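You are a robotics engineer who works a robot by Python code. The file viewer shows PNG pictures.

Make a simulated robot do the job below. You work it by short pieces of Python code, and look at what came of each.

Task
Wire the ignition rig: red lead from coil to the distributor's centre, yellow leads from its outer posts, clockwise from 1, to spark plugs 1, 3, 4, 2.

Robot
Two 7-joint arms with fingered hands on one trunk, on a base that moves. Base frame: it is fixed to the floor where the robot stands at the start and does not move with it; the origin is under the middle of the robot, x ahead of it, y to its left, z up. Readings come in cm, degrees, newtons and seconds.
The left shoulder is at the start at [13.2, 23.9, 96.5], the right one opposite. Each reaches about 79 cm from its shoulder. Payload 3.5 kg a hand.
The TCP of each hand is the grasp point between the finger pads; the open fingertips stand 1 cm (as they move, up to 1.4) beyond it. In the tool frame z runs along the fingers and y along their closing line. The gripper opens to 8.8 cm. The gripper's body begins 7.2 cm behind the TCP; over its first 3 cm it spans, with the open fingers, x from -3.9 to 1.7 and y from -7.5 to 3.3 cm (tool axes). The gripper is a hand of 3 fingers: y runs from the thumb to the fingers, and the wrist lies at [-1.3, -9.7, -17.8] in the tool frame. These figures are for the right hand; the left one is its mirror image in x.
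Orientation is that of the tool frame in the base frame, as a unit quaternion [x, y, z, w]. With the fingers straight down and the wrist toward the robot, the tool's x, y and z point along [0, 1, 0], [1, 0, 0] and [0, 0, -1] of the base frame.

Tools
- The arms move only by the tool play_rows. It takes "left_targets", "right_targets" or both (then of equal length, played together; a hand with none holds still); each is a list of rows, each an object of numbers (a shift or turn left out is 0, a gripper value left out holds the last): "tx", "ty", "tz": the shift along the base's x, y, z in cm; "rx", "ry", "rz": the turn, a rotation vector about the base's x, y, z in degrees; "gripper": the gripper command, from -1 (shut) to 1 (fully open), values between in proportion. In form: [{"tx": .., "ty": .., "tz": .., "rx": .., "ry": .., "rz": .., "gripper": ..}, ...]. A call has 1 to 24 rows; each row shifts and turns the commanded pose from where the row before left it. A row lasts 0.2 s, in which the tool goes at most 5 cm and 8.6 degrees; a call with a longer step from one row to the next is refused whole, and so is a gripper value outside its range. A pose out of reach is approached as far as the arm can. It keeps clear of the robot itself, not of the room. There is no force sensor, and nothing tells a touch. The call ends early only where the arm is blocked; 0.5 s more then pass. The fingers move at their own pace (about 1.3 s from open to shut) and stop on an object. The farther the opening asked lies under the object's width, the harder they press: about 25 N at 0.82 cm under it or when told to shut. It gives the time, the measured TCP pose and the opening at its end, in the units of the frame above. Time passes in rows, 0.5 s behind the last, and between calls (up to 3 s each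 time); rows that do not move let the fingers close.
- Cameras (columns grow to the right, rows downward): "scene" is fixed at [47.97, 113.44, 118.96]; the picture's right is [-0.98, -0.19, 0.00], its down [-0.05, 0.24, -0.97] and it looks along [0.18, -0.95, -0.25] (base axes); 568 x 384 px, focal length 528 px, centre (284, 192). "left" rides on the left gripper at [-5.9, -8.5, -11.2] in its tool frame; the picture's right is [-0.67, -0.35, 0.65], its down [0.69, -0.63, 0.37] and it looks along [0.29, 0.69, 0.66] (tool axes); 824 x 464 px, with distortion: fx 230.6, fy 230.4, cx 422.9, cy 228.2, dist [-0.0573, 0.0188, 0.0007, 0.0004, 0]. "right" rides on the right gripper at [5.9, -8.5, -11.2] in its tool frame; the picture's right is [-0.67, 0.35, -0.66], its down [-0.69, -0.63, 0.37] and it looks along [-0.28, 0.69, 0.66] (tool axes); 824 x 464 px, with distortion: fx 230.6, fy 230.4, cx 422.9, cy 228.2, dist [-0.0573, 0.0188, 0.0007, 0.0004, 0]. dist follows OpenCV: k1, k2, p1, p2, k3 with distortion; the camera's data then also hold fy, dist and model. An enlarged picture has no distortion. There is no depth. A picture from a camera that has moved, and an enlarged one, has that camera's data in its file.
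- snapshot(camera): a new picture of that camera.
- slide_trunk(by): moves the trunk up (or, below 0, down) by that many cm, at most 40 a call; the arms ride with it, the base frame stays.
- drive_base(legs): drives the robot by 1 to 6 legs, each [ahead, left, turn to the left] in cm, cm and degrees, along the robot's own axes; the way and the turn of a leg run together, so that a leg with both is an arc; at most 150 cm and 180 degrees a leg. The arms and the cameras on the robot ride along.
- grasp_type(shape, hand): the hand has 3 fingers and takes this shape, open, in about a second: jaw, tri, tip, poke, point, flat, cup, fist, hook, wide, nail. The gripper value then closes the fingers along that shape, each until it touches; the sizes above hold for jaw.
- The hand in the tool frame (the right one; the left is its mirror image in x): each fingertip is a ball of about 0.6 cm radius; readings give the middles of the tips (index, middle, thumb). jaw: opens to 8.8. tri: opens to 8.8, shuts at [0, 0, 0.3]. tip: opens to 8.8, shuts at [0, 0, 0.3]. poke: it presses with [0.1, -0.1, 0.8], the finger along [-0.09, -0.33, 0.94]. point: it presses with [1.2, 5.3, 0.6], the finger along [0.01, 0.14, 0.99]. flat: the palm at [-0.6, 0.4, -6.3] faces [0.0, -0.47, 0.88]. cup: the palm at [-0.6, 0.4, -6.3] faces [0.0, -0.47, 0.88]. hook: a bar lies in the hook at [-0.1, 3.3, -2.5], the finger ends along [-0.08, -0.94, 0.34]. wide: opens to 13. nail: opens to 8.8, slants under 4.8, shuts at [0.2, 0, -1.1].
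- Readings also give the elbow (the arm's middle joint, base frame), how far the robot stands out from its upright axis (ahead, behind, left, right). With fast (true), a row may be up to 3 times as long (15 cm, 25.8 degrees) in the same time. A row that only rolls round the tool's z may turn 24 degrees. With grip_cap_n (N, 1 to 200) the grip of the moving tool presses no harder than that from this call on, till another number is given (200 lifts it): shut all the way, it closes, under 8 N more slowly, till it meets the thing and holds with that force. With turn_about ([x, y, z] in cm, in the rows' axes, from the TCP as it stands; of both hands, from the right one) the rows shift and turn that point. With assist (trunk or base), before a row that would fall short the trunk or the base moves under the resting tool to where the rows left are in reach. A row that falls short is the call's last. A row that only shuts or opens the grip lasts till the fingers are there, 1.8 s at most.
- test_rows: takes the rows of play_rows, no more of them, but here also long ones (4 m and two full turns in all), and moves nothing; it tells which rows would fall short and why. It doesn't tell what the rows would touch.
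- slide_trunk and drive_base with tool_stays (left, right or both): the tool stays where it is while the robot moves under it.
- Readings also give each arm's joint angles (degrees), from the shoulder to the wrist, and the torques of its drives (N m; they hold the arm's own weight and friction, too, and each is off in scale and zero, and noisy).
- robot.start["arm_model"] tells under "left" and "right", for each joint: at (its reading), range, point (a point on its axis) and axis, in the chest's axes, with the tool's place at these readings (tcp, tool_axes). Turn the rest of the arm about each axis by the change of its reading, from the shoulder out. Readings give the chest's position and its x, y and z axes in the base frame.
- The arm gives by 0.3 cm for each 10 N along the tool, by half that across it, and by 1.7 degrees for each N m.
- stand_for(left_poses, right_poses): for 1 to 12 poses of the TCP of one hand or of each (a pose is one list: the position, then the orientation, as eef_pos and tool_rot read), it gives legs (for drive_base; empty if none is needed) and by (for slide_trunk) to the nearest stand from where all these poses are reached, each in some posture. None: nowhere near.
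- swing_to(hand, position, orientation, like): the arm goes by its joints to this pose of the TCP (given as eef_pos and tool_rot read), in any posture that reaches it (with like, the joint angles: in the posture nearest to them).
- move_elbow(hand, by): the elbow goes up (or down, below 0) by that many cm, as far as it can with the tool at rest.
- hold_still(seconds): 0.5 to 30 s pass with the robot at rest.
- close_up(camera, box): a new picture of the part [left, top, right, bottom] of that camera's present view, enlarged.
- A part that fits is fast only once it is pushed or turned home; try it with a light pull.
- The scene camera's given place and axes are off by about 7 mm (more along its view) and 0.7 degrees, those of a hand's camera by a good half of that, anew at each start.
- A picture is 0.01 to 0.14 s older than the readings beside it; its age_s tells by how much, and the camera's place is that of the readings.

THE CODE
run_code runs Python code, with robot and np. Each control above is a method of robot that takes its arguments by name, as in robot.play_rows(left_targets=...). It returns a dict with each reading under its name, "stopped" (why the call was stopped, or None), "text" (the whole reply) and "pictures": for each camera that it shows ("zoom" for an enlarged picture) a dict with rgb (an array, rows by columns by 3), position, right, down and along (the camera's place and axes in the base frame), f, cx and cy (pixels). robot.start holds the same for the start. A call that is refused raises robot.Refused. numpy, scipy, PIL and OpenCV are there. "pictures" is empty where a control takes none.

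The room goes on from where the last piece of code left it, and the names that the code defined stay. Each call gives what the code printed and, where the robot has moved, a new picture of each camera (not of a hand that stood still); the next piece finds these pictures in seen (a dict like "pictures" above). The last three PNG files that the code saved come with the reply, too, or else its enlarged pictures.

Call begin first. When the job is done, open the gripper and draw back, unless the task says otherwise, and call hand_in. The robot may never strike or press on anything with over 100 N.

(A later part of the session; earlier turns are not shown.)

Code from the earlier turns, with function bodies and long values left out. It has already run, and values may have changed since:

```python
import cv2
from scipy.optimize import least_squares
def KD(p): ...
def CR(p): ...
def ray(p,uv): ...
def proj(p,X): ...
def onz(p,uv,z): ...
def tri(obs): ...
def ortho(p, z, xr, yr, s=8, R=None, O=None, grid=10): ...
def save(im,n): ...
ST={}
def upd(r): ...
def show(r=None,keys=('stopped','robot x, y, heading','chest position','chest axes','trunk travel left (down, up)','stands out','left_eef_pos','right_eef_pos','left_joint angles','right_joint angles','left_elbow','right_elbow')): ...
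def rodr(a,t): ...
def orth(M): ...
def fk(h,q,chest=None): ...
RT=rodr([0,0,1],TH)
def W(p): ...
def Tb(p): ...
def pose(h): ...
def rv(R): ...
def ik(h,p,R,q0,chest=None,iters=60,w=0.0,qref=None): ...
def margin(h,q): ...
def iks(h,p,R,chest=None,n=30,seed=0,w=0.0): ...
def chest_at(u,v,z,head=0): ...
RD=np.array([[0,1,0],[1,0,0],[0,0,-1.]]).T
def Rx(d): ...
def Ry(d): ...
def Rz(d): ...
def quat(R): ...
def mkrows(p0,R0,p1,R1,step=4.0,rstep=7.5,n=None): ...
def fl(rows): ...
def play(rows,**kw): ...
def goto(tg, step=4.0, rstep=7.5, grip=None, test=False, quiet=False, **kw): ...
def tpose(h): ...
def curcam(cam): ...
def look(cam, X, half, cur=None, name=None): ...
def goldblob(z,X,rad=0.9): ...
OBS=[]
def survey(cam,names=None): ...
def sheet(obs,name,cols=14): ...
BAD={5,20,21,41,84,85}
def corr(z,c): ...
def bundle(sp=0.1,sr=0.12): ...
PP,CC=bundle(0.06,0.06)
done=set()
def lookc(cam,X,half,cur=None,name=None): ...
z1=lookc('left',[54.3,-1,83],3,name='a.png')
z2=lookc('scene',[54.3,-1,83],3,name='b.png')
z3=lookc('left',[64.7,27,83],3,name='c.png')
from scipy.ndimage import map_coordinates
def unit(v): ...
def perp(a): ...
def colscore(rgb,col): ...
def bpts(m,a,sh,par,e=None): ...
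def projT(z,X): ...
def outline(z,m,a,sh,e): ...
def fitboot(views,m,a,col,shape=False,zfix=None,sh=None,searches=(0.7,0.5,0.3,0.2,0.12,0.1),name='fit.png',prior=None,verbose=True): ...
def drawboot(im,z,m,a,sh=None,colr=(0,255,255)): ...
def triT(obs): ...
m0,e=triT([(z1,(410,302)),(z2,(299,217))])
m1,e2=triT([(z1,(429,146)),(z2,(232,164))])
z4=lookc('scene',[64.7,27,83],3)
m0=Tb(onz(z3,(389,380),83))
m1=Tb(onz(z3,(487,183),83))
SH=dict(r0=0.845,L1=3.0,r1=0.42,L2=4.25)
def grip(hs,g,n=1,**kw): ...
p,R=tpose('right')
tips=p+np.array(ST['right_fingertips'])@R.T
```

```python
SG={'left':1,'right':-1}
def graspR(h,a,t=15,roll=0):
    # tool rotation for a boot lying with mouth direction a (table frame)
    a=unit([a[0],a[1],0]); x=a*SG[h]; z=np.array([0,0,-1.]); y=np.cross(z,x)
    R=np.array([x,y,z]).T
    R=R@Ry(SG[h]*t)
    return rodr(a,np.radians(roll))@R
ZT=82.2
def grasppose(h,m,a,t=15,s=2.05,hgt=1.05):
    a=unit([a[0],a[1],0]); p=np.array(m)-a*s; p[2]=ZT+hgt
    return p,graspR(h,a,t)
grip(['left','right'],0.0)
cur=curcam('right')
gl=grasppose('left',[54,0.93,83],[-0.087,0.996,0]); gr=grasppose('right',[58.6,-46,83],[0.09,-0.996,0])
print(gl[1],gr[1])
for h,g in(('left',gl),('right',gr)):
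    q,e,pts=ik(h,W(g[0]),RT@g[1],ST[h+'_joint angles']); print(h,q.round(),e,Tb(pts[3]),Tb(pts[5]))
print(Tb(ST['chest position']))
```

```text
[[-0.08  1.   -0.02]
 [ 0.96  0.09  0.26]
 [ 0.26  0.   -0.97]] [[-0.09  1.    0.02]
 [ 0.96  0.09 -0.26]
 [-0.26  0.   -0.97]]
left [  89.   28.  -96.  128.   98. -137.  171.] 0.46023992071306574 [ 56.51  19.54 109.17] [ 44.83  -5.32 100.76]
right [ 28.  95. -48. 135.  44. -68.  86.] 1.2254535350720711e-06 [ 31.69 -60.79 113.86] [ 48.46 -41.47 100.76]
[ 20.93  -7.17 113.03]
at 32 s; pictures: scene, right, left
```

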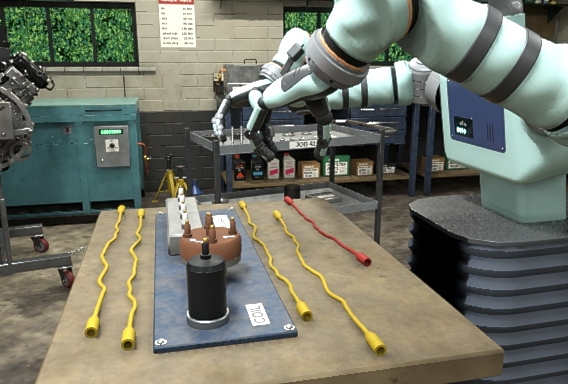

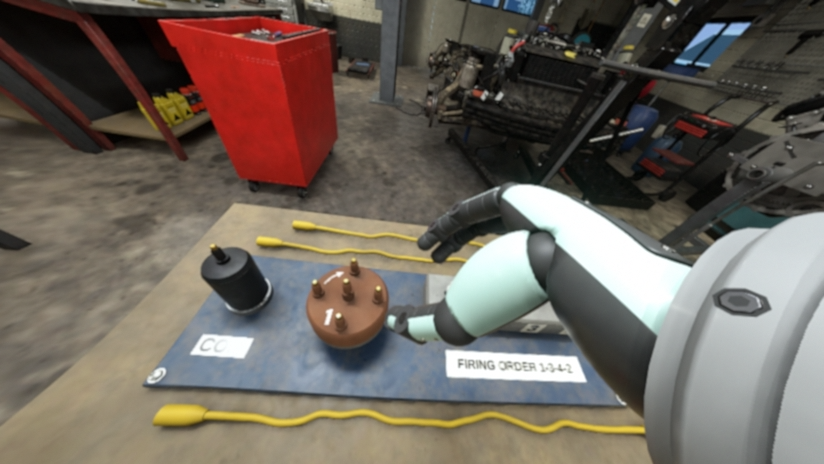

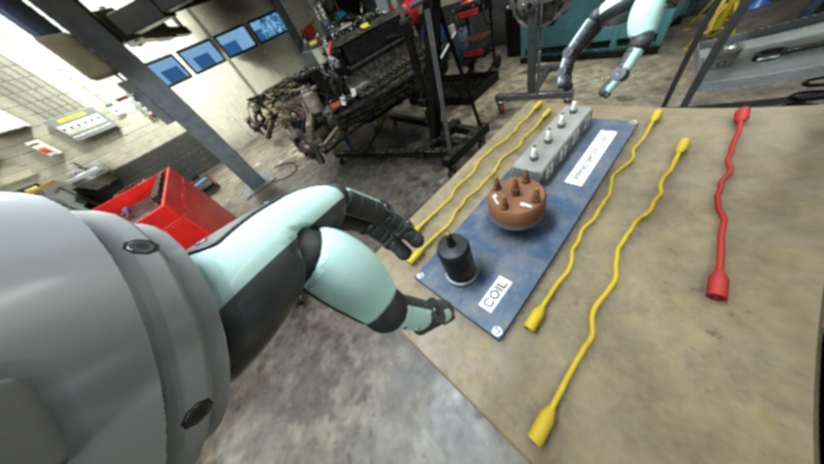

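```python
def basepos():
    x,y,hd=ST['robot x, y, heading']; p=Tb([x,y,0]); return p[0],p[1],hd-23.5
def drive_to(u,v,hd=0,**kw):
    u0,v0,h0=basepos(); d=Rz(-h0)@np.array([u-u0,v-v0,0])
    dh=(hd-h0+180)%360-180
    r=upd(robot.drive_base(legs=[[float(d[0]),float(d[1]),float(dh)]],**kw)); print('base',np.round(basepos(),1),r['stopped']); return r
ch=chest_at(3,-22,113)
for h,g in(('left',gl),('right',gr)):
    q,e,pts=ik(h,W(g[0]),RT@g[1],[50,50,-30,110,70,-100,100],ch); print(h,q.round(),e,Tb(pts[3]),Tb(pts[5]))
goto({'left':([72,16,108],RD),'right':([72,-29,108],RD)})
drive_to(3,-22)
up=np.array([0,0,1.])
goto({'left':(gl[0]+5*up,gl[1]),'right':(gr[0]+5*up,gr[1])})
zL=lookc('left',gl[0],3.5); zR=lookc('right',gr[0],3.5); zLs=lookc('scene',gl[0],3); zRs=lookc('scene',gr[0],3)
bl=fitboot([zL],[54,0.93,83.05],[-0.087,0.996,0],'red',name='a.png'); save(zR['rgb'],'b.png')
```

```text
left [  50.   47.  -48.  113.   61. -117.   99.] 1.3220447993920085e-06 [30.17 19.24 97.94] [ 44.82  -5.32 100.75]
right [  50.   48.  -44.  106.   56. -100.   76.] 8.398291513521164e-07 [ 30.26 -63.58  98.35] [ 48.45 -41.47 100.76]
left at [ 71.97  16.14 108.04] err [-0.03  0.14  0.04] rot err 0.12 q [  79.   72.  -42.  112.  104. -108.   90.] elb [ 46.  39. 116.] w 4.37
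right at [ 72.2  -29.09 108.09] err [ 0.2  -0.09  0.09] rot err 0.24 q [  80.   70.  -42.  112.  104. -111.   92.] elb [ 47. -53. 116.] w 4.21
base [  2.6 -22.4   0. ] None
left at [54.05 -1.27 88.22] err [-0.13 -0.15 -0.03] rot err 0.14 q [  67.   58.  -62.  117.   74. -114.  108.] elb [ 33.  21. 106.] w 4.4
right at [ 58.43 -43.83  88.22] err [ 0.01  0.12 -0.03] rot err 0.37 q [  63.   56.  -55.  109.   67. -100.   84.] elb [ 32. -65. 105.] w 4.22
mouth [54.18  1.12 82.47] axis [-0.1, 0.995, 0.029] n [80] med 0.007 sd [0.018, 0.028, 0.031, 0.012, 0.018]
at 38 s; pictures: scene, right, left, a.png, b.png
```

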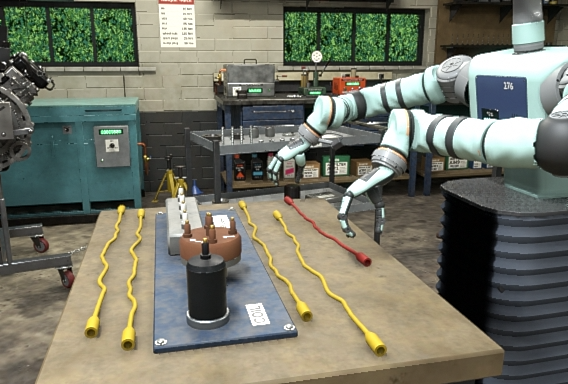

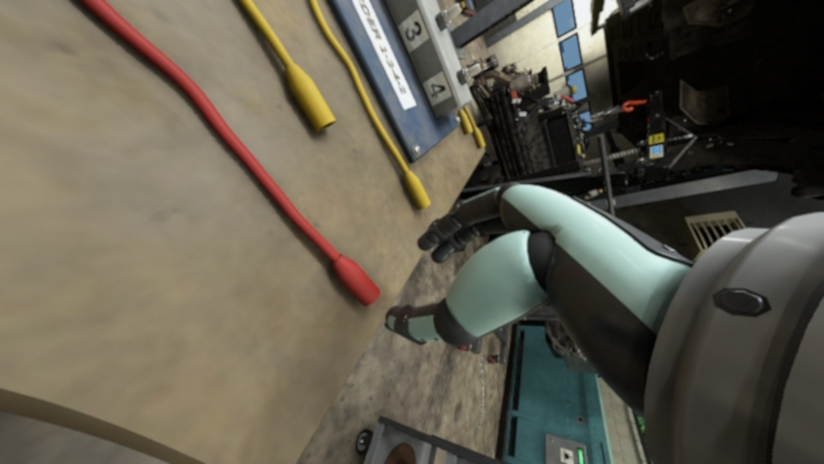

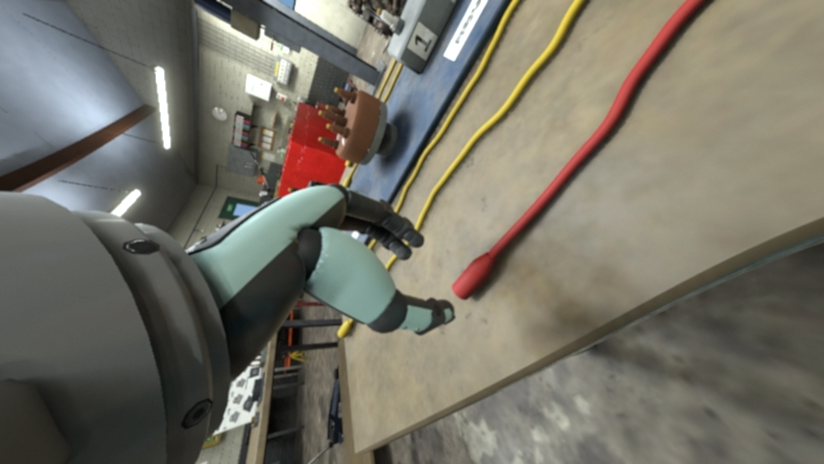

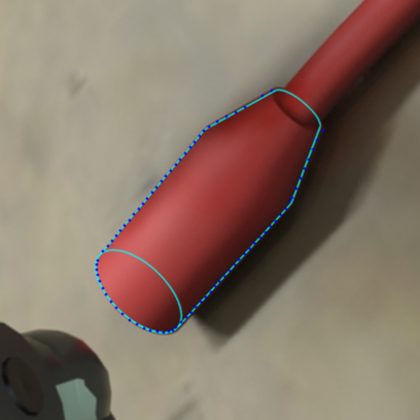

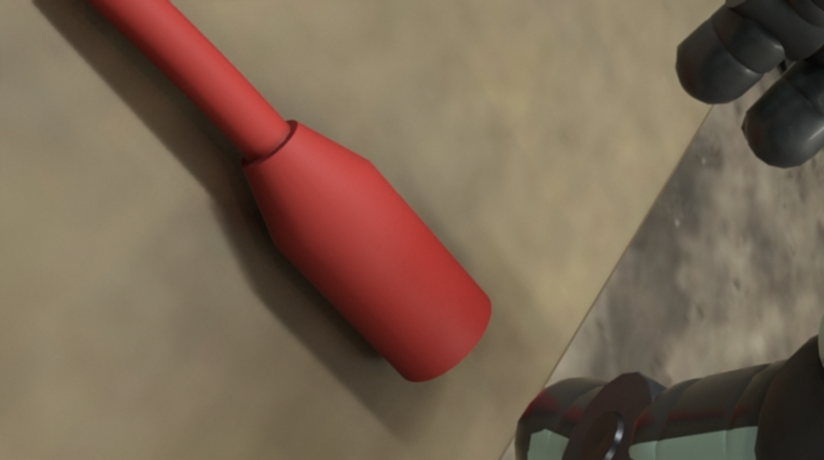

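```python
zL2=lookc('right',gl[0],3); zR2=lookc('left',gr[0],3)
print('L: close+old left'); fitboot([zL,z1],[54,0.93,83.05],[-0.087,0.996,0],'red',shape=True,name=None)
print('L: close+scene'); fitboot([zL,zLs],[54,0.93,83.05],[-0.087,0.996,0],'red',shape=True,name=None)
m0=Tb(onz(zR,(445,335),83)); m1=Tb(onz(zR,(270,143),83)); print(m0,m1,np.linalg.norm(m0-m1))
print('R: close'); br=fitboot([zR],m0,m0-m1,'red',name=None)
print('R: close+scene'); fitboot([zR,zRs],m0,m0-m1,'red',shape=True,name='b.png')
goto({'left':(gl[0]+np.array([5,0,3]),gl[1]),'right':(gr[0]+np.array([5,0,3]),gr[1])})
zL3=lookc('left',gl[0],3.5); zR3=lookc('right',gr[0],3.5)
print('L 2 close'); fitboot([zL,zL3],[54,0.93,83.05],[-0.087,0.996,0],'red',shape=True,name='a.png')
print('R 2 close'); fitboot([zR,zR3],m0,m0-m1,'red',shape=True,name='c.png')
```

```text
L: close+old left
mouth [53.95  0.77 82.87] axis [-0.084, 0.996, -0.007] n [79, 84] med 0.012 sd [0.004, 0.006, 0.006, 0.002, 0.003] {'r0': 0.828, 'L1': 2.962, 'r1': 0.399, 'L2': 4.3}
L: close+scene
mouth [53.89  0.67 83.  ] axis [-0.084, 0.996, 0.009] n [80, 76] med 0.008 sd [0.004, 0.006, 0.006, 0.002, 0.003] {'r0': 0.81, 'L1': 2.832, 'r1': 0.334, 'L2': 4.3}
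[ 58.04 -45.39  83.  ] [ 57.69 -41.21  83.  ] 4.1944159859414585
R: close
mouth [ 58.29 -45.67  82.59] axis [0.062, -0.998, 0.018] n [55] med 0.008 sd [0.034, 0.046, 0.051, 0.016, 0.028] 
R: close+scene
mouth [ 57.97 -45.29  83.13] axis [0.079, -0.997, 0.0] n [53, 86] med 0.011 sd [0.005, 0.007, 0.006, 0.003, 0.004] {'r0': 0.812, 'L1': 2.764, 'r1': 0.524, 'L2': 4.301}
left at [59.48 -0.93 86.38] err [0.31 0.19 0.13] rot err 0.18 q [  67.   53.  -61.  103.   68. -104.   96.] elb [ 34.  19. 105.] w 4.4
right at [ 63.33 -43.94  86.32] err [-0.08  0.02  0.07] rot err 0.43 q [ 64.  50. -55.  95.  63. -91.  74.] elb [ 34. -63. 104.] w 4.22
L 2 close
mouth [53.99  0.82 82.81] axis [-0.083, 0.997, 0.001] n [79, 64] med 0.009 sd [0.008, 0.011, 0.019, 0.004, 0.009] {'r0': 0.829, 'L1': 2.861, 'r1': 0.394, 'L2': 4.3}
R 2 close
mouth [ 58.19 -45.54  82.75] axis [0.083, -0.997, -0.005] n [58, 71] med 0.005 sd [0.007, 0.01, 0.018, 0.003, 0.008] {'r0': 0.842, 'L1': 3.022, 'r1': 0.422, 'L2': 4.3}
at 39 s; pictures: scene, right, left, b.png, a.png, c.png
```

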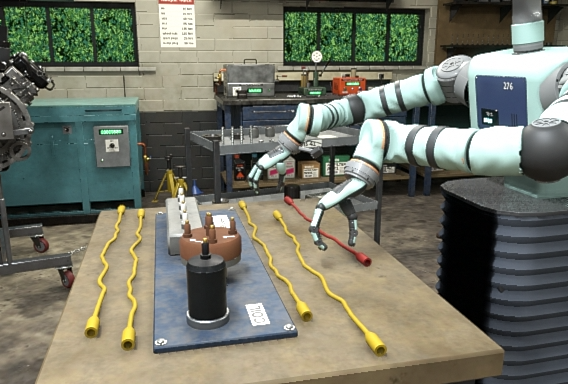

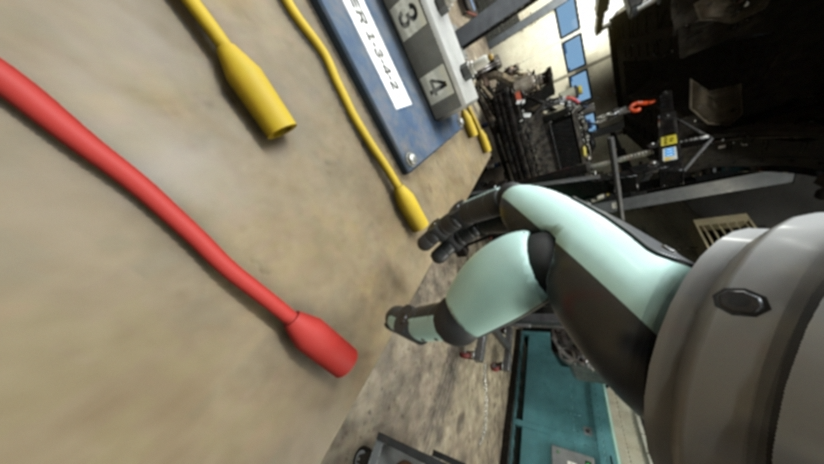

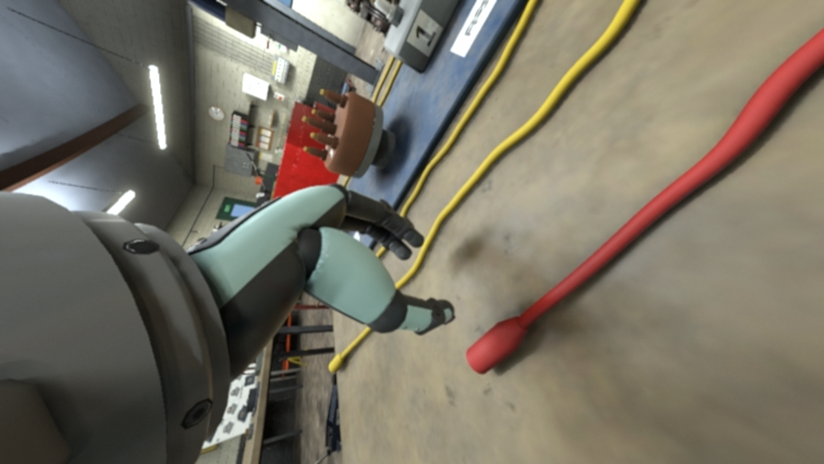

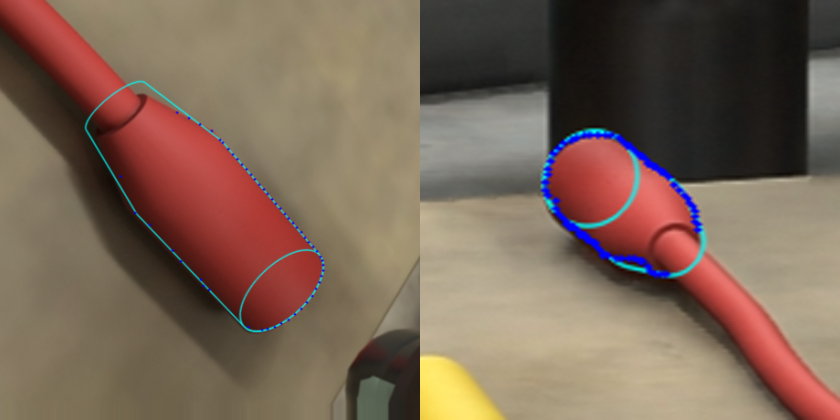

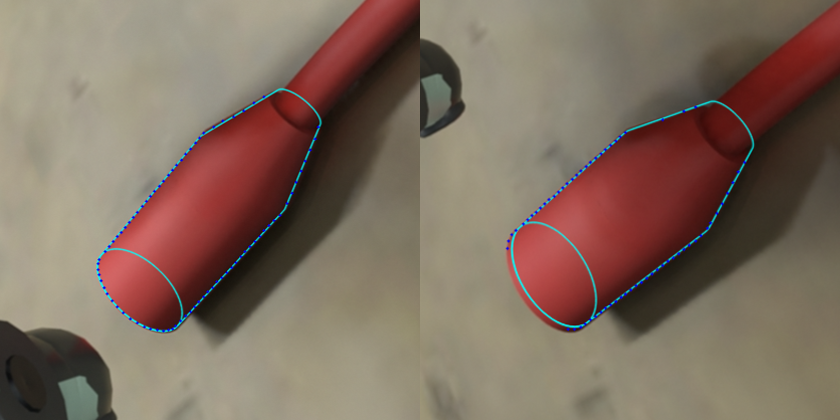

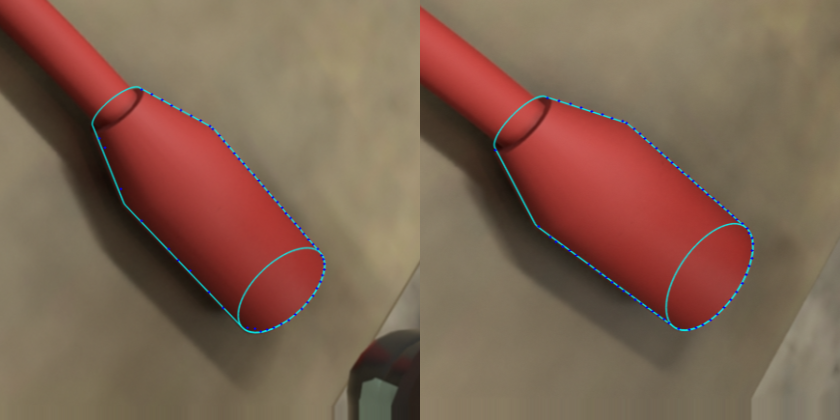

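```python
ZT=82.0; SH=dict(r0=0.835,L1=2.98,r1=0.41,L2=4.22)
def settle(t=0.5): return upd(robot.hold_still(seconds=t))
MOUNT={'left':np.array([-5.93,-8.5,-11.24]),'right':np.array([5.91,-8.49,-11.27])}
gl=grasppose('left',[54.0,0.88,83],[-0.084,0.996,0]); gr=grasppose('right',[58.18,-45.53,83],[0.083,-0.997,0])
goto({'left':(gl[0]+2*up,gl[1]),'right':(gr[0]+2*up,gr[1])},step=2)
settle()
goto({'left':gl,'right':gr},step=0.7); settle()
for h,g in(('left',gl),('right',gr)): print(h,tpose(h)[0]-g[0],ST[h+'_fingertips'])
zL=lookc('left',gl[0],3,name='a.png'); zR=lookc('right',gr[0],3,name='b.png'); zLs=lookc('scene',gl[0],3,name='c.png')
```

```text
left at [54.21 -1.2  84.91] err [ 0.03 -0.04 -0.14] rot err 0.39 q [  63.   56.  -63.  115.   68. -110.  106.] elb [ 32.  20. 105.] w 4.4
right at [ 57.97 -43.38  85.07] err [-0.04  0.1   0.02] rot err 0.36 q [ 59.  54. -55. 108.  62. -98.  84.] elb [ 32. -65. 103.] w 4.22
left at [54.06 -1.1  83.08] err [-0.12  0.07  0.03] rot err 0.42 q [  61.   55.  -64.  114.   64. -108.  105.] elb [ 32.  20. 104.] w 4.4
right at [ 58.01 -43.48  83.08] err [0.   0.01 0.03] rot err 0.32 q [ 58.  52. -56. 106.  58. -95.  83.] elb [ 31. -64. 102.] w 4.25
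left [-0.11  0.06  0.02] [[-0.53, 2.89, 0.29], [0.91, 2.78, 0.41], [0.1, -2.95, 0.31]]
right [0.07 0.03 0.03] [[0.47, 2.69, 0.27], [-0.93, 2.85, 0.35], [0.05, -2.79, 0.28]]
at 42 s; pictures: scene, right, left, a.png, b.png, c.png
```

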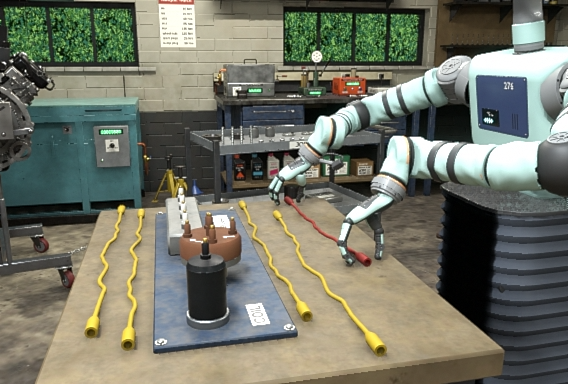

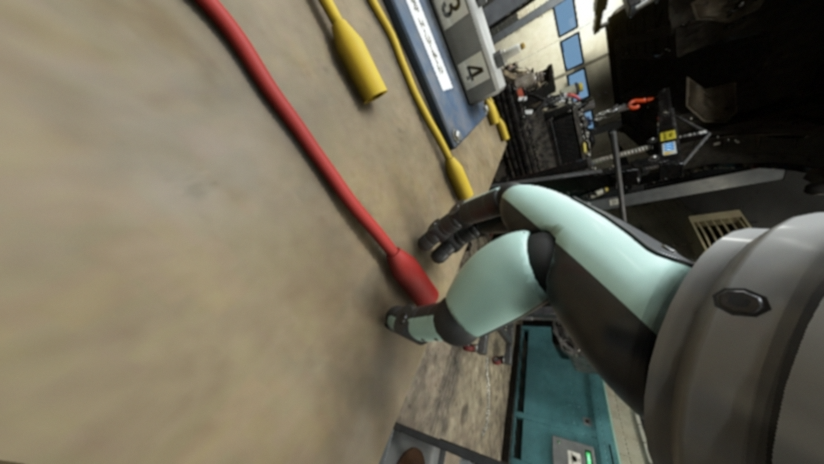

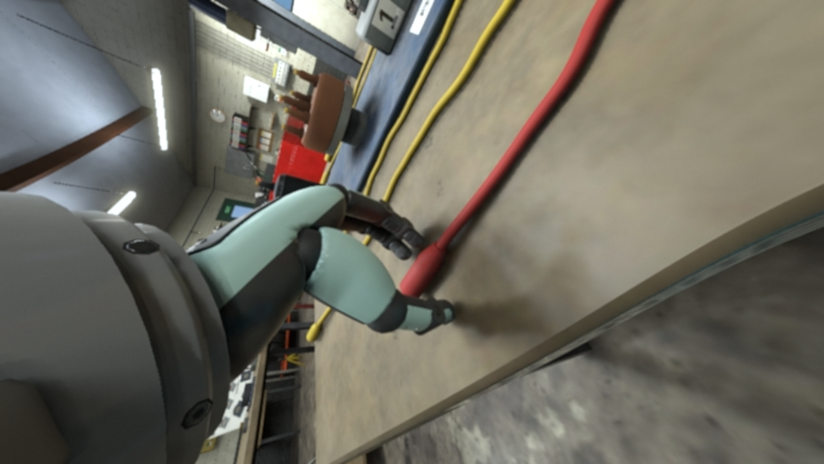

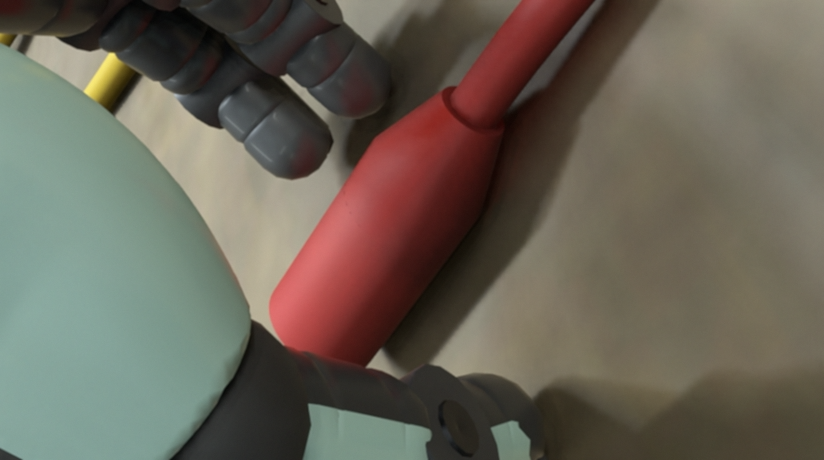

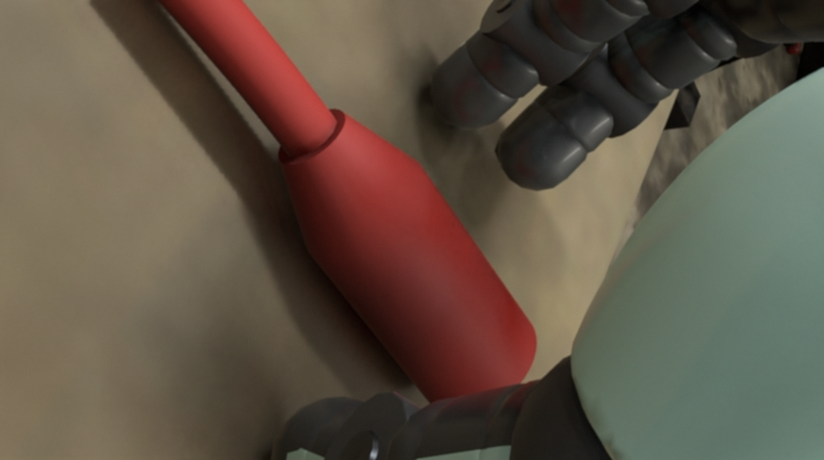

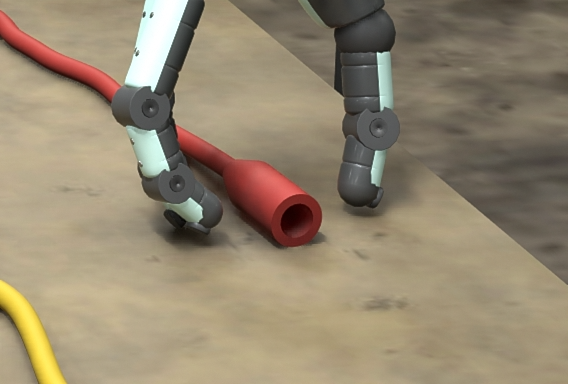

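```python
goto({'left':(gl[0]-0.08*up,gl[1]),'right':(gr[0]-0.08*up,gr[1])},quiet=True)
grip(['left','right'],-0.5); grip(['left','right'],-1,n=4)
for h,g in(('left',gl),('right',gr)): print(h,tpose(h)[0]-g[0],ST[h+'_gripper_width'],ST[h+'_fingertips'])
zL=lookc('left',gl[0],3,name='a.png'); zR=lookc('right',gr[0],3,name='b.png'); zLs=lookc('scene',gl[0],3,name='c.png')
```

```text
left [-0.01  0.02  0.1 ] 1.6 [[-0.62, 1.38, 0.18], [0.92, 1.32, 0.34], [-0.1, -0.99, 0.14]]
right [ 0.2  -0.22 -0.17] 1.54 [[0.11, 1.13, 0.21], [-0.84, 1.19, 0.25], [0.07, -1.1, 0.14]]
at 45 s; pictures: scene, right, left, a.png, b.png, c.png
```

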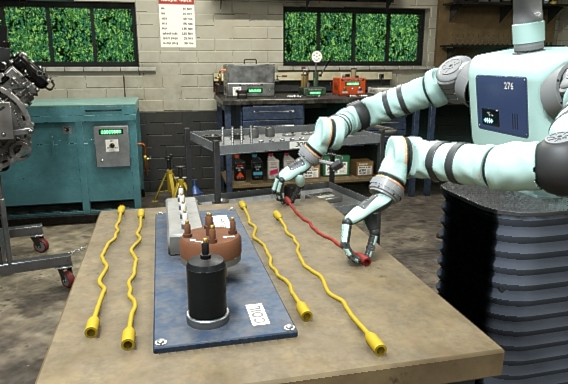

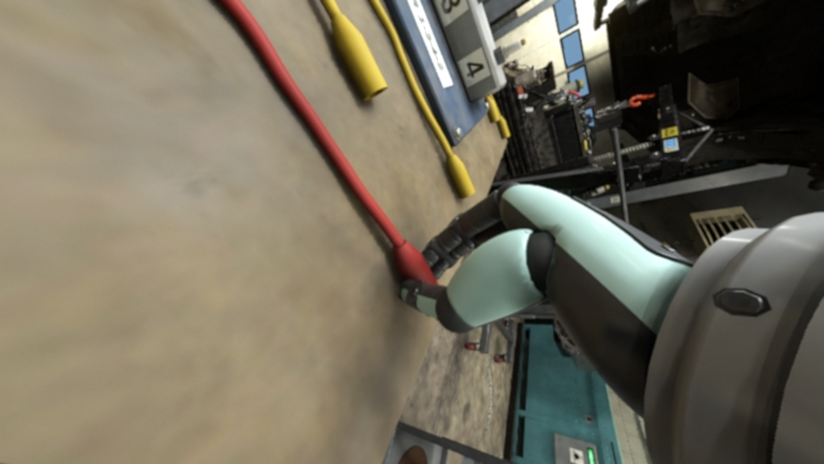

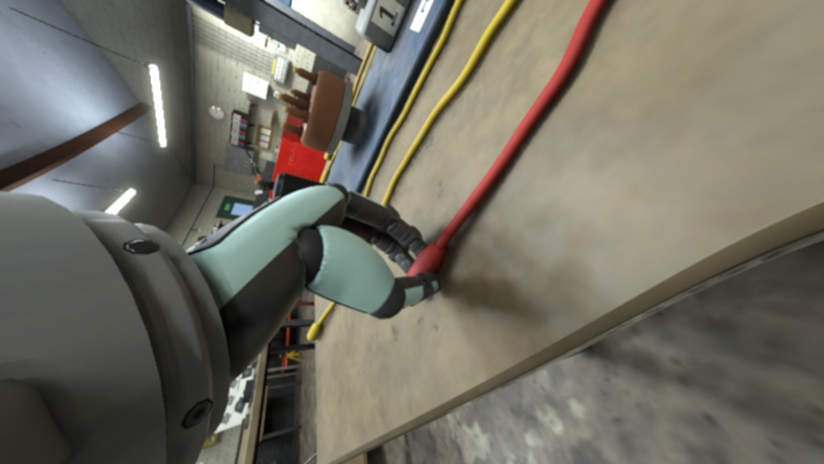

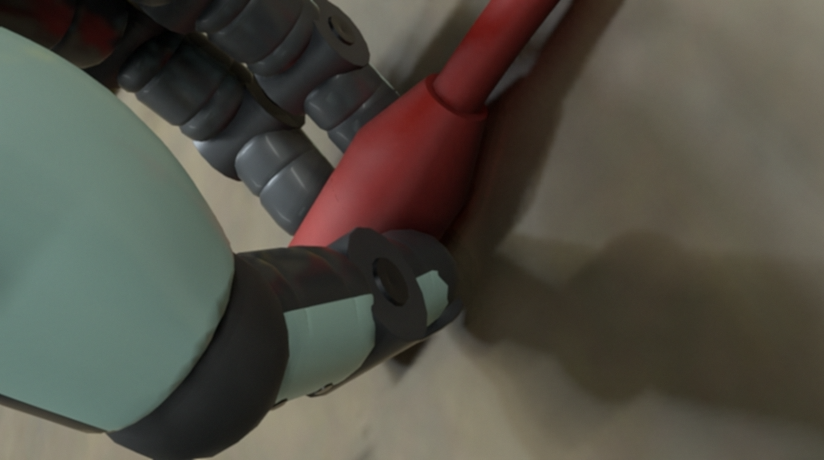

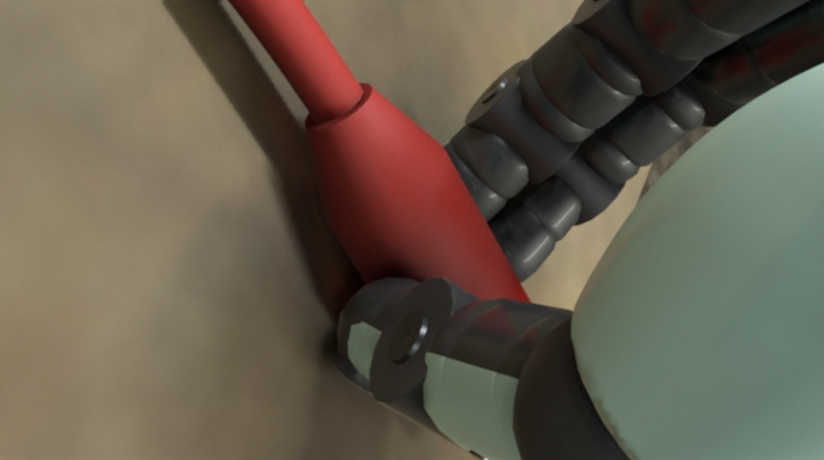

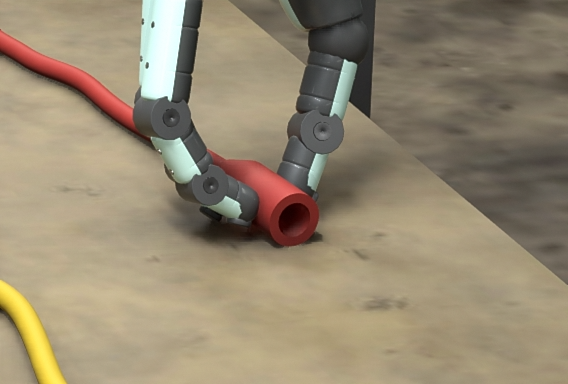

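```python
V=np.array([0,1.,0]);U=np.array([1.,0,0])
pl,Rl=tpose('left'); pr,Rr=tpose('right')
goto({'left':(pl+4*up-0.7*V,Rl),'right':(pr+4*up+0.7*V,Rr)},step=1)
def insR(h,yaw,t=15,turn=90):
    # nominal orientation: boot turned by 'turn' toward mouth-down; yaw>0 swings the fingers toward +u
    s=SG[h]; return Rz(s*yaw)@Rx(-s*turn)@graspR(h,[0,s,0],t)
goto({'left':([57,-4.5,96],insR('left',0,turn=45)),'right':([57,-40.5,96],insR('right',0,turn=45))},step=2,rstep=5)
print(ST['left_fingertips'],ST['right_fingertips'])
z=lookc('scene',[57,-22,96],16,name='a.png')
```

```text
left at [54.15 -1.94 86.96] err [-0.01 -0.1  -0.19] rot err 0.26 q [  65.   55.  -62.  116.   73. -115.  108.] elb [ 33.  20. 105.] w 1.53
right at [ 58.01 -43.01  86.85] err [-0.2  -0.   -0.03] rot err 0.10 q [  61.   54.  -54.  108.   65. -102.   85.] elb [ 32. -64. 104.] w 1.36
left at [57.15 -4.41 95.95] err [ 0.15  0.09 -0.05] rot err 0.20 q [ 52.  67. -36. 113.  83. -66.  82.] elb [ 27.  26. 106.] w 1.54
right at [ 57.02 -40.43  96.07] err [0.02 0.07 0.07] rot err 0.20 q [ 50.  65. -32. 113.  83. -70.  82.] elb [ 27. -70. 105.] w 1.48
[[-0.51, 1.43, 0.25], [0.9, 1.25, 0.27], [-0.11, -1.03, 0.22]] [[0.4, 1.24, 0.22], [-1.05, 1.23, 0.3], [-0.03, -1.2, 0.07]]
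at 50 s; pictures: scene, right, left, a.png
```

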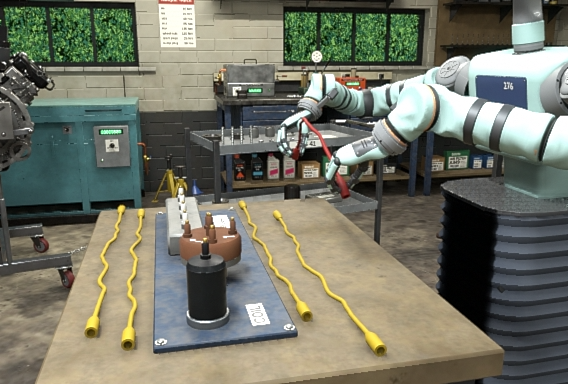

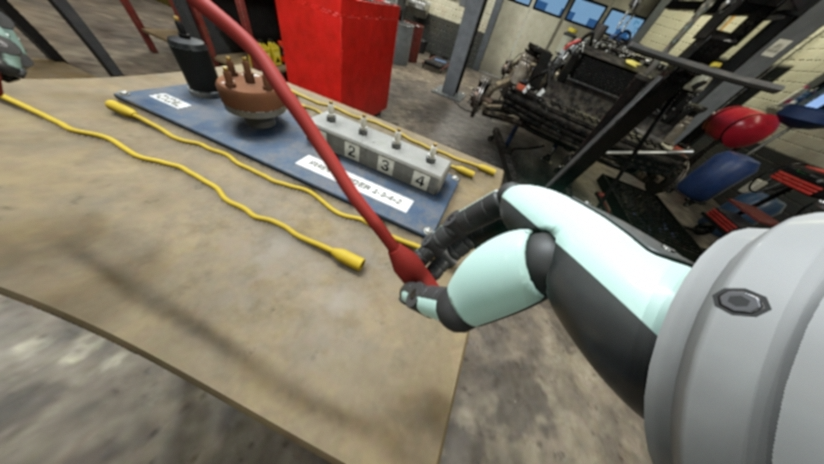

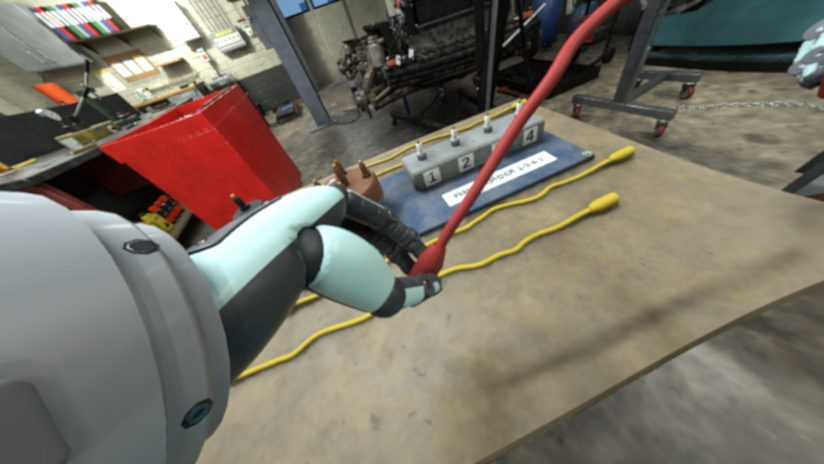

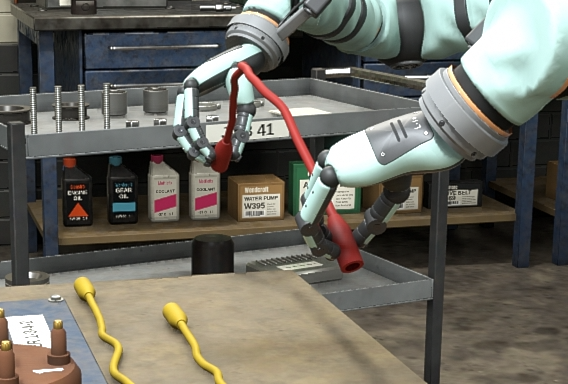

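```python
goto({'left':([58,-11.5,101],insR('left',10)),'right':([58,-33.5,101],insR('right',10))},step=2,rstep=5)
drive_to(17,3)
settle()
print(tpose('left')[0],tpose('right')[0],ST['left_fingertips'],ST['right_fingertips'])
pl,Rl=tpose('left'); pr,Rr=tpose('right')
vl=[lookc('left',pl,3),lookc('right',pl,3),lookc('scene',pl,3)]
vr=[lookc('right',pr,3),lookc('left',pr,3),lookc('scene',pr,3)]
bl=fitboot(vl,pl-2.05*up,-up,'red',name='a.png'); br=fitboot(vr,pr-2.05*up,-up,'red',name='b.png')
print((bl[0]-pl)@Rl,bl[1]@Rl,(br[0]-pr)@Rr,br[1]@Rr)
```

```text
left at [ 57.82 -11.53 100.98] err [-0.18 -0.03 -0.02] rot err 0.39 q [ 36.  49. -22. 115.  63. -38.  97.] elb [24. 22. 96.] w 1.52
right at [ 57.91 -33.43 100.8 ] err [-0.09  0.07 -0.2 ] rot err 0.45 q [ 34.  46. -18. 114.  65. -41.  94.] elb [ 24. -66.  94.] w 1.42
base [17.   2.4  0.1] None
[ 72.27  13.23 100.8 ] [ 72.33  -8.55 100.95] [[-0.51, 1.43, 0.25], [0.99, 1.21, 0.27], [-0.01, -0.96, 0.12]] [[0.4, 1.24, 0.22], [-1.05, 1.23, 0.3], [-0.06, -1.22, 0.09]]
mouth [72.27 12.68 98.82] axis [-0.052, -0.087, -0.995] n [40, 72, 14] med 0.015 sd [0.007, 0.013, 0.004, 0.005, 0.003] 
mouth [72.31 -8.27 99.2 ] axis [-0.022, 0.029, -0.999] n [41, 69, 79] med 0.028 sd [0.005, 0.014, 0.006, 0.006, 0.002] 
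[ 1.77 -0.09  1.04] [ 0.94 -0.06  0.34] [-1.62 -0.06  0.71] [-0.96 -0.02  0.28]
at 56 s; pictures: scene, right, left, a.png, b.png
```

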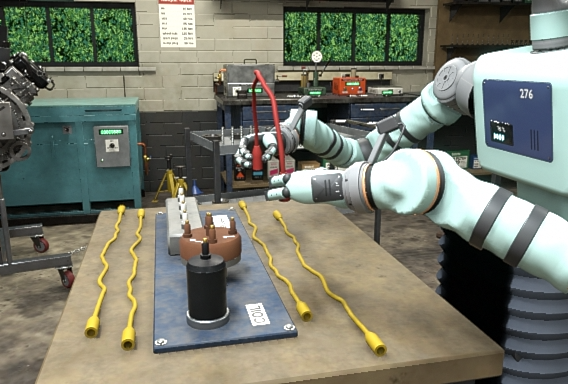

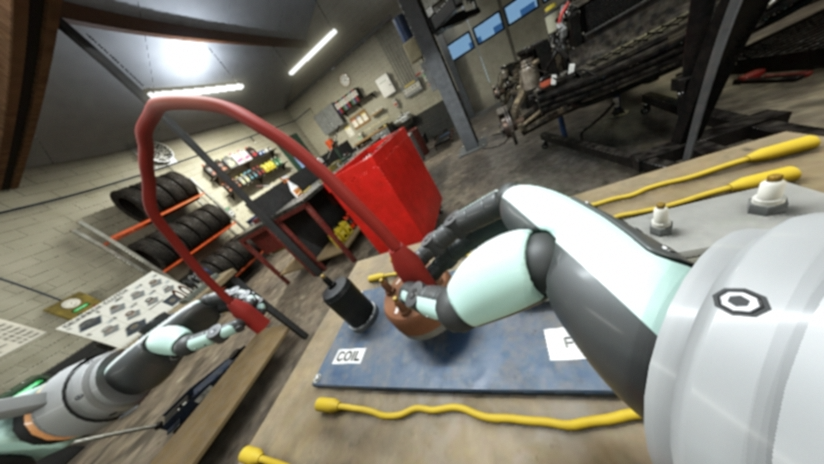

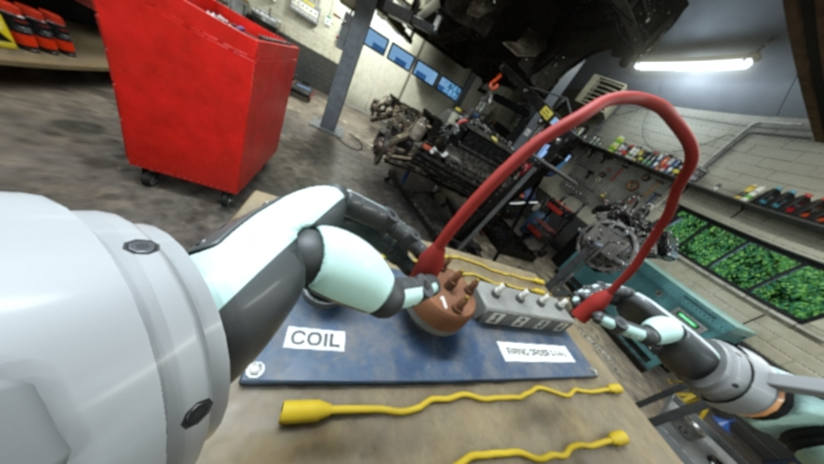

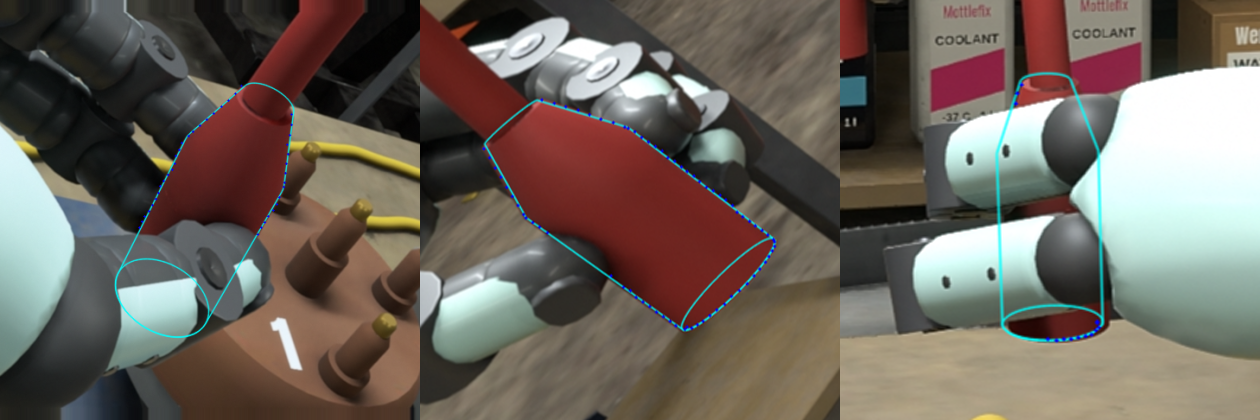

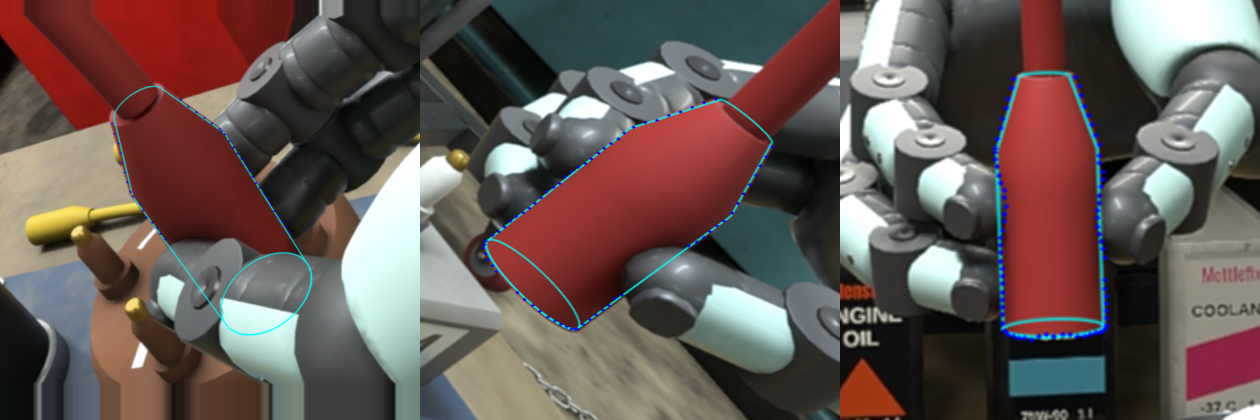

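```python
INH={'left':((bl[0]-pl)@Rl,bl[1]@Rl),'right':((br[0]-pr)@Rr,br[1]@Rr)}
def align(a,b):
    c=np.cross(a,b); n=np.linalg.norm(c)
    return np.eye(3) if n<1e-9 else rodr(c/n,np.arctan2(n,a@b))
def bootpose(h,mouth,yaw):
    m,a=INH[h]; R=insR(h,yaw); R=align(R@a,-up)@R
    return np.array(mouth,float)-R@m,R
def top(k): return PP[k]+0.25*up
for h in('left','right'):
    r=upd(robot.move_elbow(hand=h,by=10)); print(r['stopped'],Tb(ST[h+'_elbow']),ST[h+'_joint angles'])
tl=bootpose('left',top('coil')+3*up,15)
goto({'left':tl,'right':([80,-3,102],insR('right',15))},step=2)
tl=bootpose('left',top('coil')+1.2*up,15)
goto({'left':tl},step=1); settle()
def measure(h,col,cams,name='a.png',half=3,**kw):
    p,R=tpose(h); m,a=p+R@INH[h][0],R@INH[h][1]
    vs=[lookc(c,m-1.0*a,half) for c in cams]
    m,a=fitboot(vs,m,a,col,name=name,**kw); INH[h]=((m-p)@R,a@R); print(h,'in hand',INH[h]); return m,a,vs
def tipseen(z,k):
    bb=goldblob(z,PP[k],0.7)
    if bb is None: return None
    o,v=ray(z,bb[1]); d=W(PP[k])-o; return Tb(v*(d@v)-d)
m,a,vs=measure('left','red',['left','right','scene'])
print('mouth-top',m-top('coil'),[tipseen(z,'coil') for z in vs])
save(vs[1]['rgb'],'b.png'); save(vs[2]['rgb'],'c.png')
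```

```text
None [ 40.56  50.56 104.98] [49.6, 66.6, -46.1, 115.2, 35.1, -20.1, 130.9]
None [ 40.73 -45.63 104.22] [47.8, 66.0, -43.8, 115.1, 37.3, -20.6, 128.3]
left at [83.79 16.79 99.95] err [-0.09  0.15 -0.04] rot err 0.36 q [ 69.  62. -65.  89.  41.  -7. 121.] elb [ 46.  47. 109.] w 1.55
right at [ 79.89  -2.97 101.92] err [-0.11  0.03 -0.08] rot err 0.61 q [ 60.  51. -47. 100.  39. -30. 128.] elb [ 47. -39. 103.] w 1.4
left at [83.95 16.75 98.2 ] err [0.07 0.12 0.01] rot err 0.42 q [ 67.  60. -63.  88.  39.  -8. 120.] elb [ 46.  47. 107.] w 1.55
mouth [84.14 16.21 96.16] axis [-0.002, -0.023, -1.0] n [42, 63, 8] med 0.016 sd [0.009, 0.01, 0.006, 0.004, 0.004] 
left in hand (array([ 1.72, -0.08,  1.24]), array([ 0.93, -0.07,  0.36]))
mouth-top [ 0.12 -0.06  1.18] [None, array([-0.  ,  0.07,  0.11]), array([ 0.  ,  0.01, -0.03])]
at 61 s; pictures: scene, right, left, a.png, b.png, c.png
```

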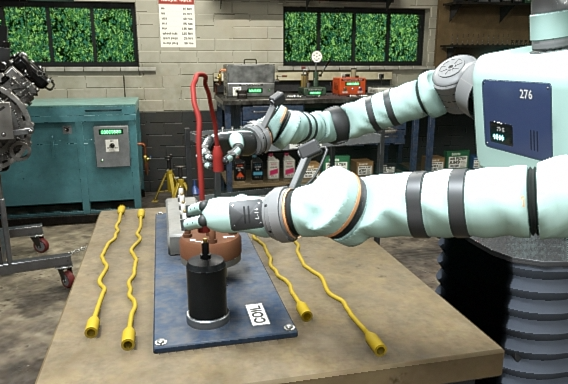

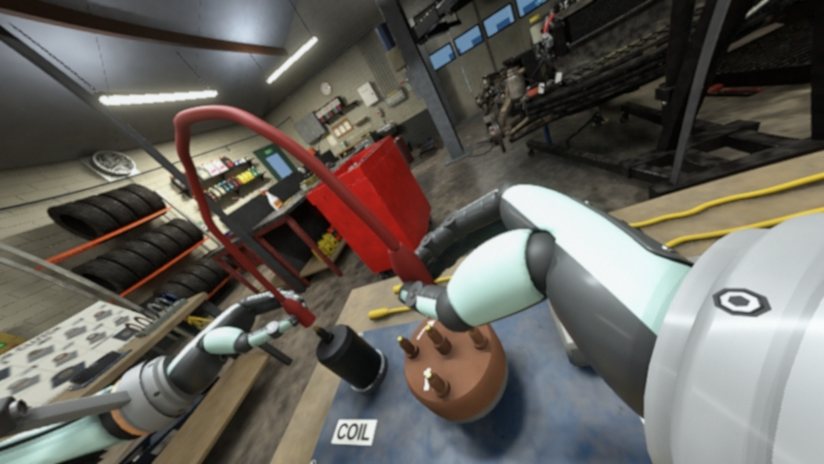

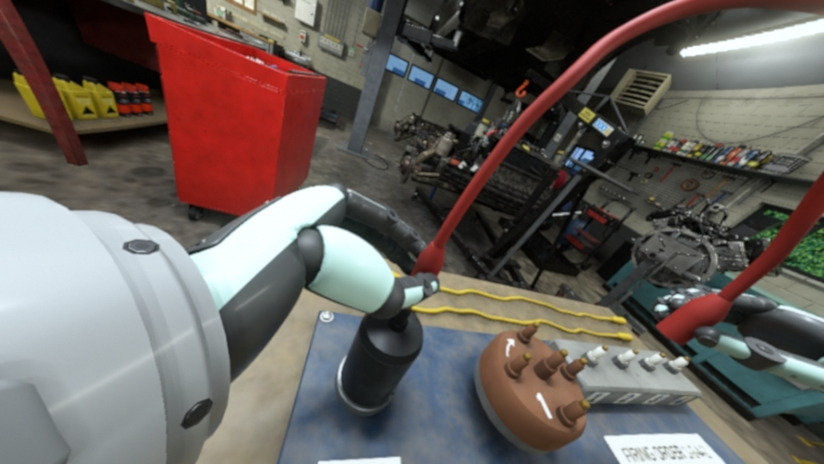

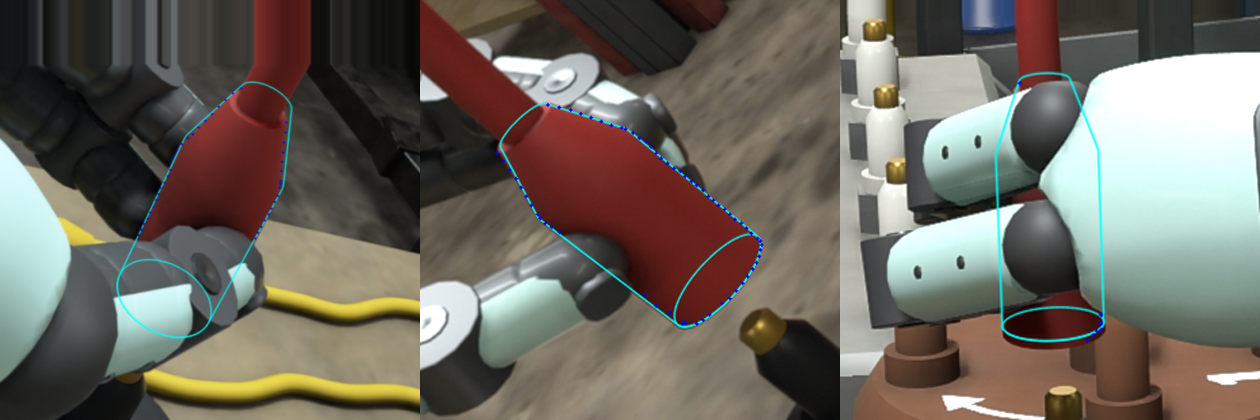

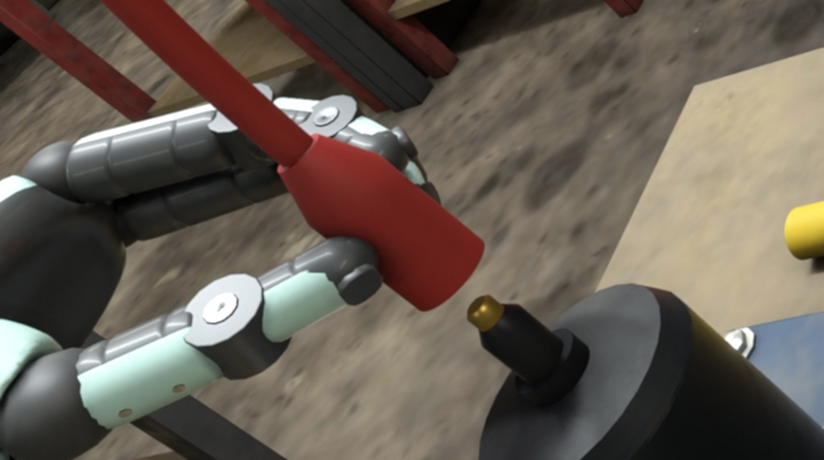

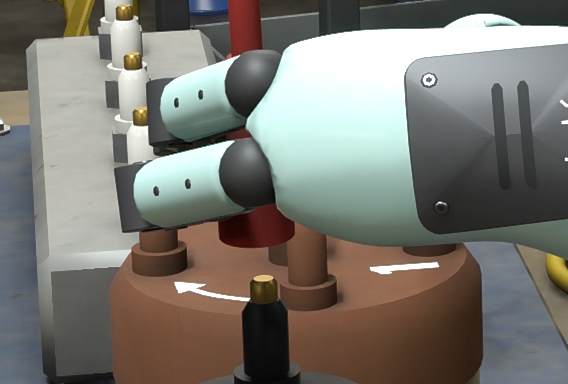

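```python
def rel(h,d,step=0.4,w=(0,0,0),pad=0,**kw):
    d=W(d); w=W(w); n=max(1,int(np.ceil(max(np.linalg.norm(d)/step,np.linalg.norm(w)/5))))
    rows=[dict(tx=d[0]/n,ty=d[1]/n,tz=d[2]/n,rx=w[0]/n,ry=w[1]/n,rz=w[2]/n) for i in range(n)]+[dict(tx=0)]*pad
    return play({h:rows},**kw)
def force(h,tq0):
    q=ST[h+'_joint angles']; p,R,pts,axs=fk(h,q); J=np.cross(axs,(p-pts)/100)
    return Tb(np.linalg.lstsq(J,np.array(ST[h+'_joint torques'])-tq0,rcond=None)[0])
rel('left',[-0.12,0.1,-0.9],pad=2); tq0=np.array(ST['left_joint torques']); print(tpose('left')[0],tq0)
rel('left',[0,0,-1.2],step=0.3,pad=2); print(tpose('left')[0],force('left',tq0))
m,a,vs=measure('left','red',['left','right','scene']); print('mouth-top',m-top('coil'))
save(vs[1]['rgb'],'b.png'); save(vs[2]['rgb'],'c.png')
```

```text
[83.59 16.63 97.27] [13.07  4.89  7.52  1.33 -0.01  0.42 -0.05]
[83.78 16.74 96.51] [-2.17 -1.94 -5.92]
mouth [83.84 16.22 94.49] axis [-0.074, -0.028, -0.997] n [39, 55, 7] med 0.014 sd [0.009, 0.013, 0.01, 0.005, 0.004] 
left in hand (array([ 1.72, -0.2 ,  1.17]), array([ 0.93, -0.14,  0.34]))
mouth-top [-0.18 -0.06 -0.49]
at 64 s; pictures: scene, left, a.png, b.png, c.png
```

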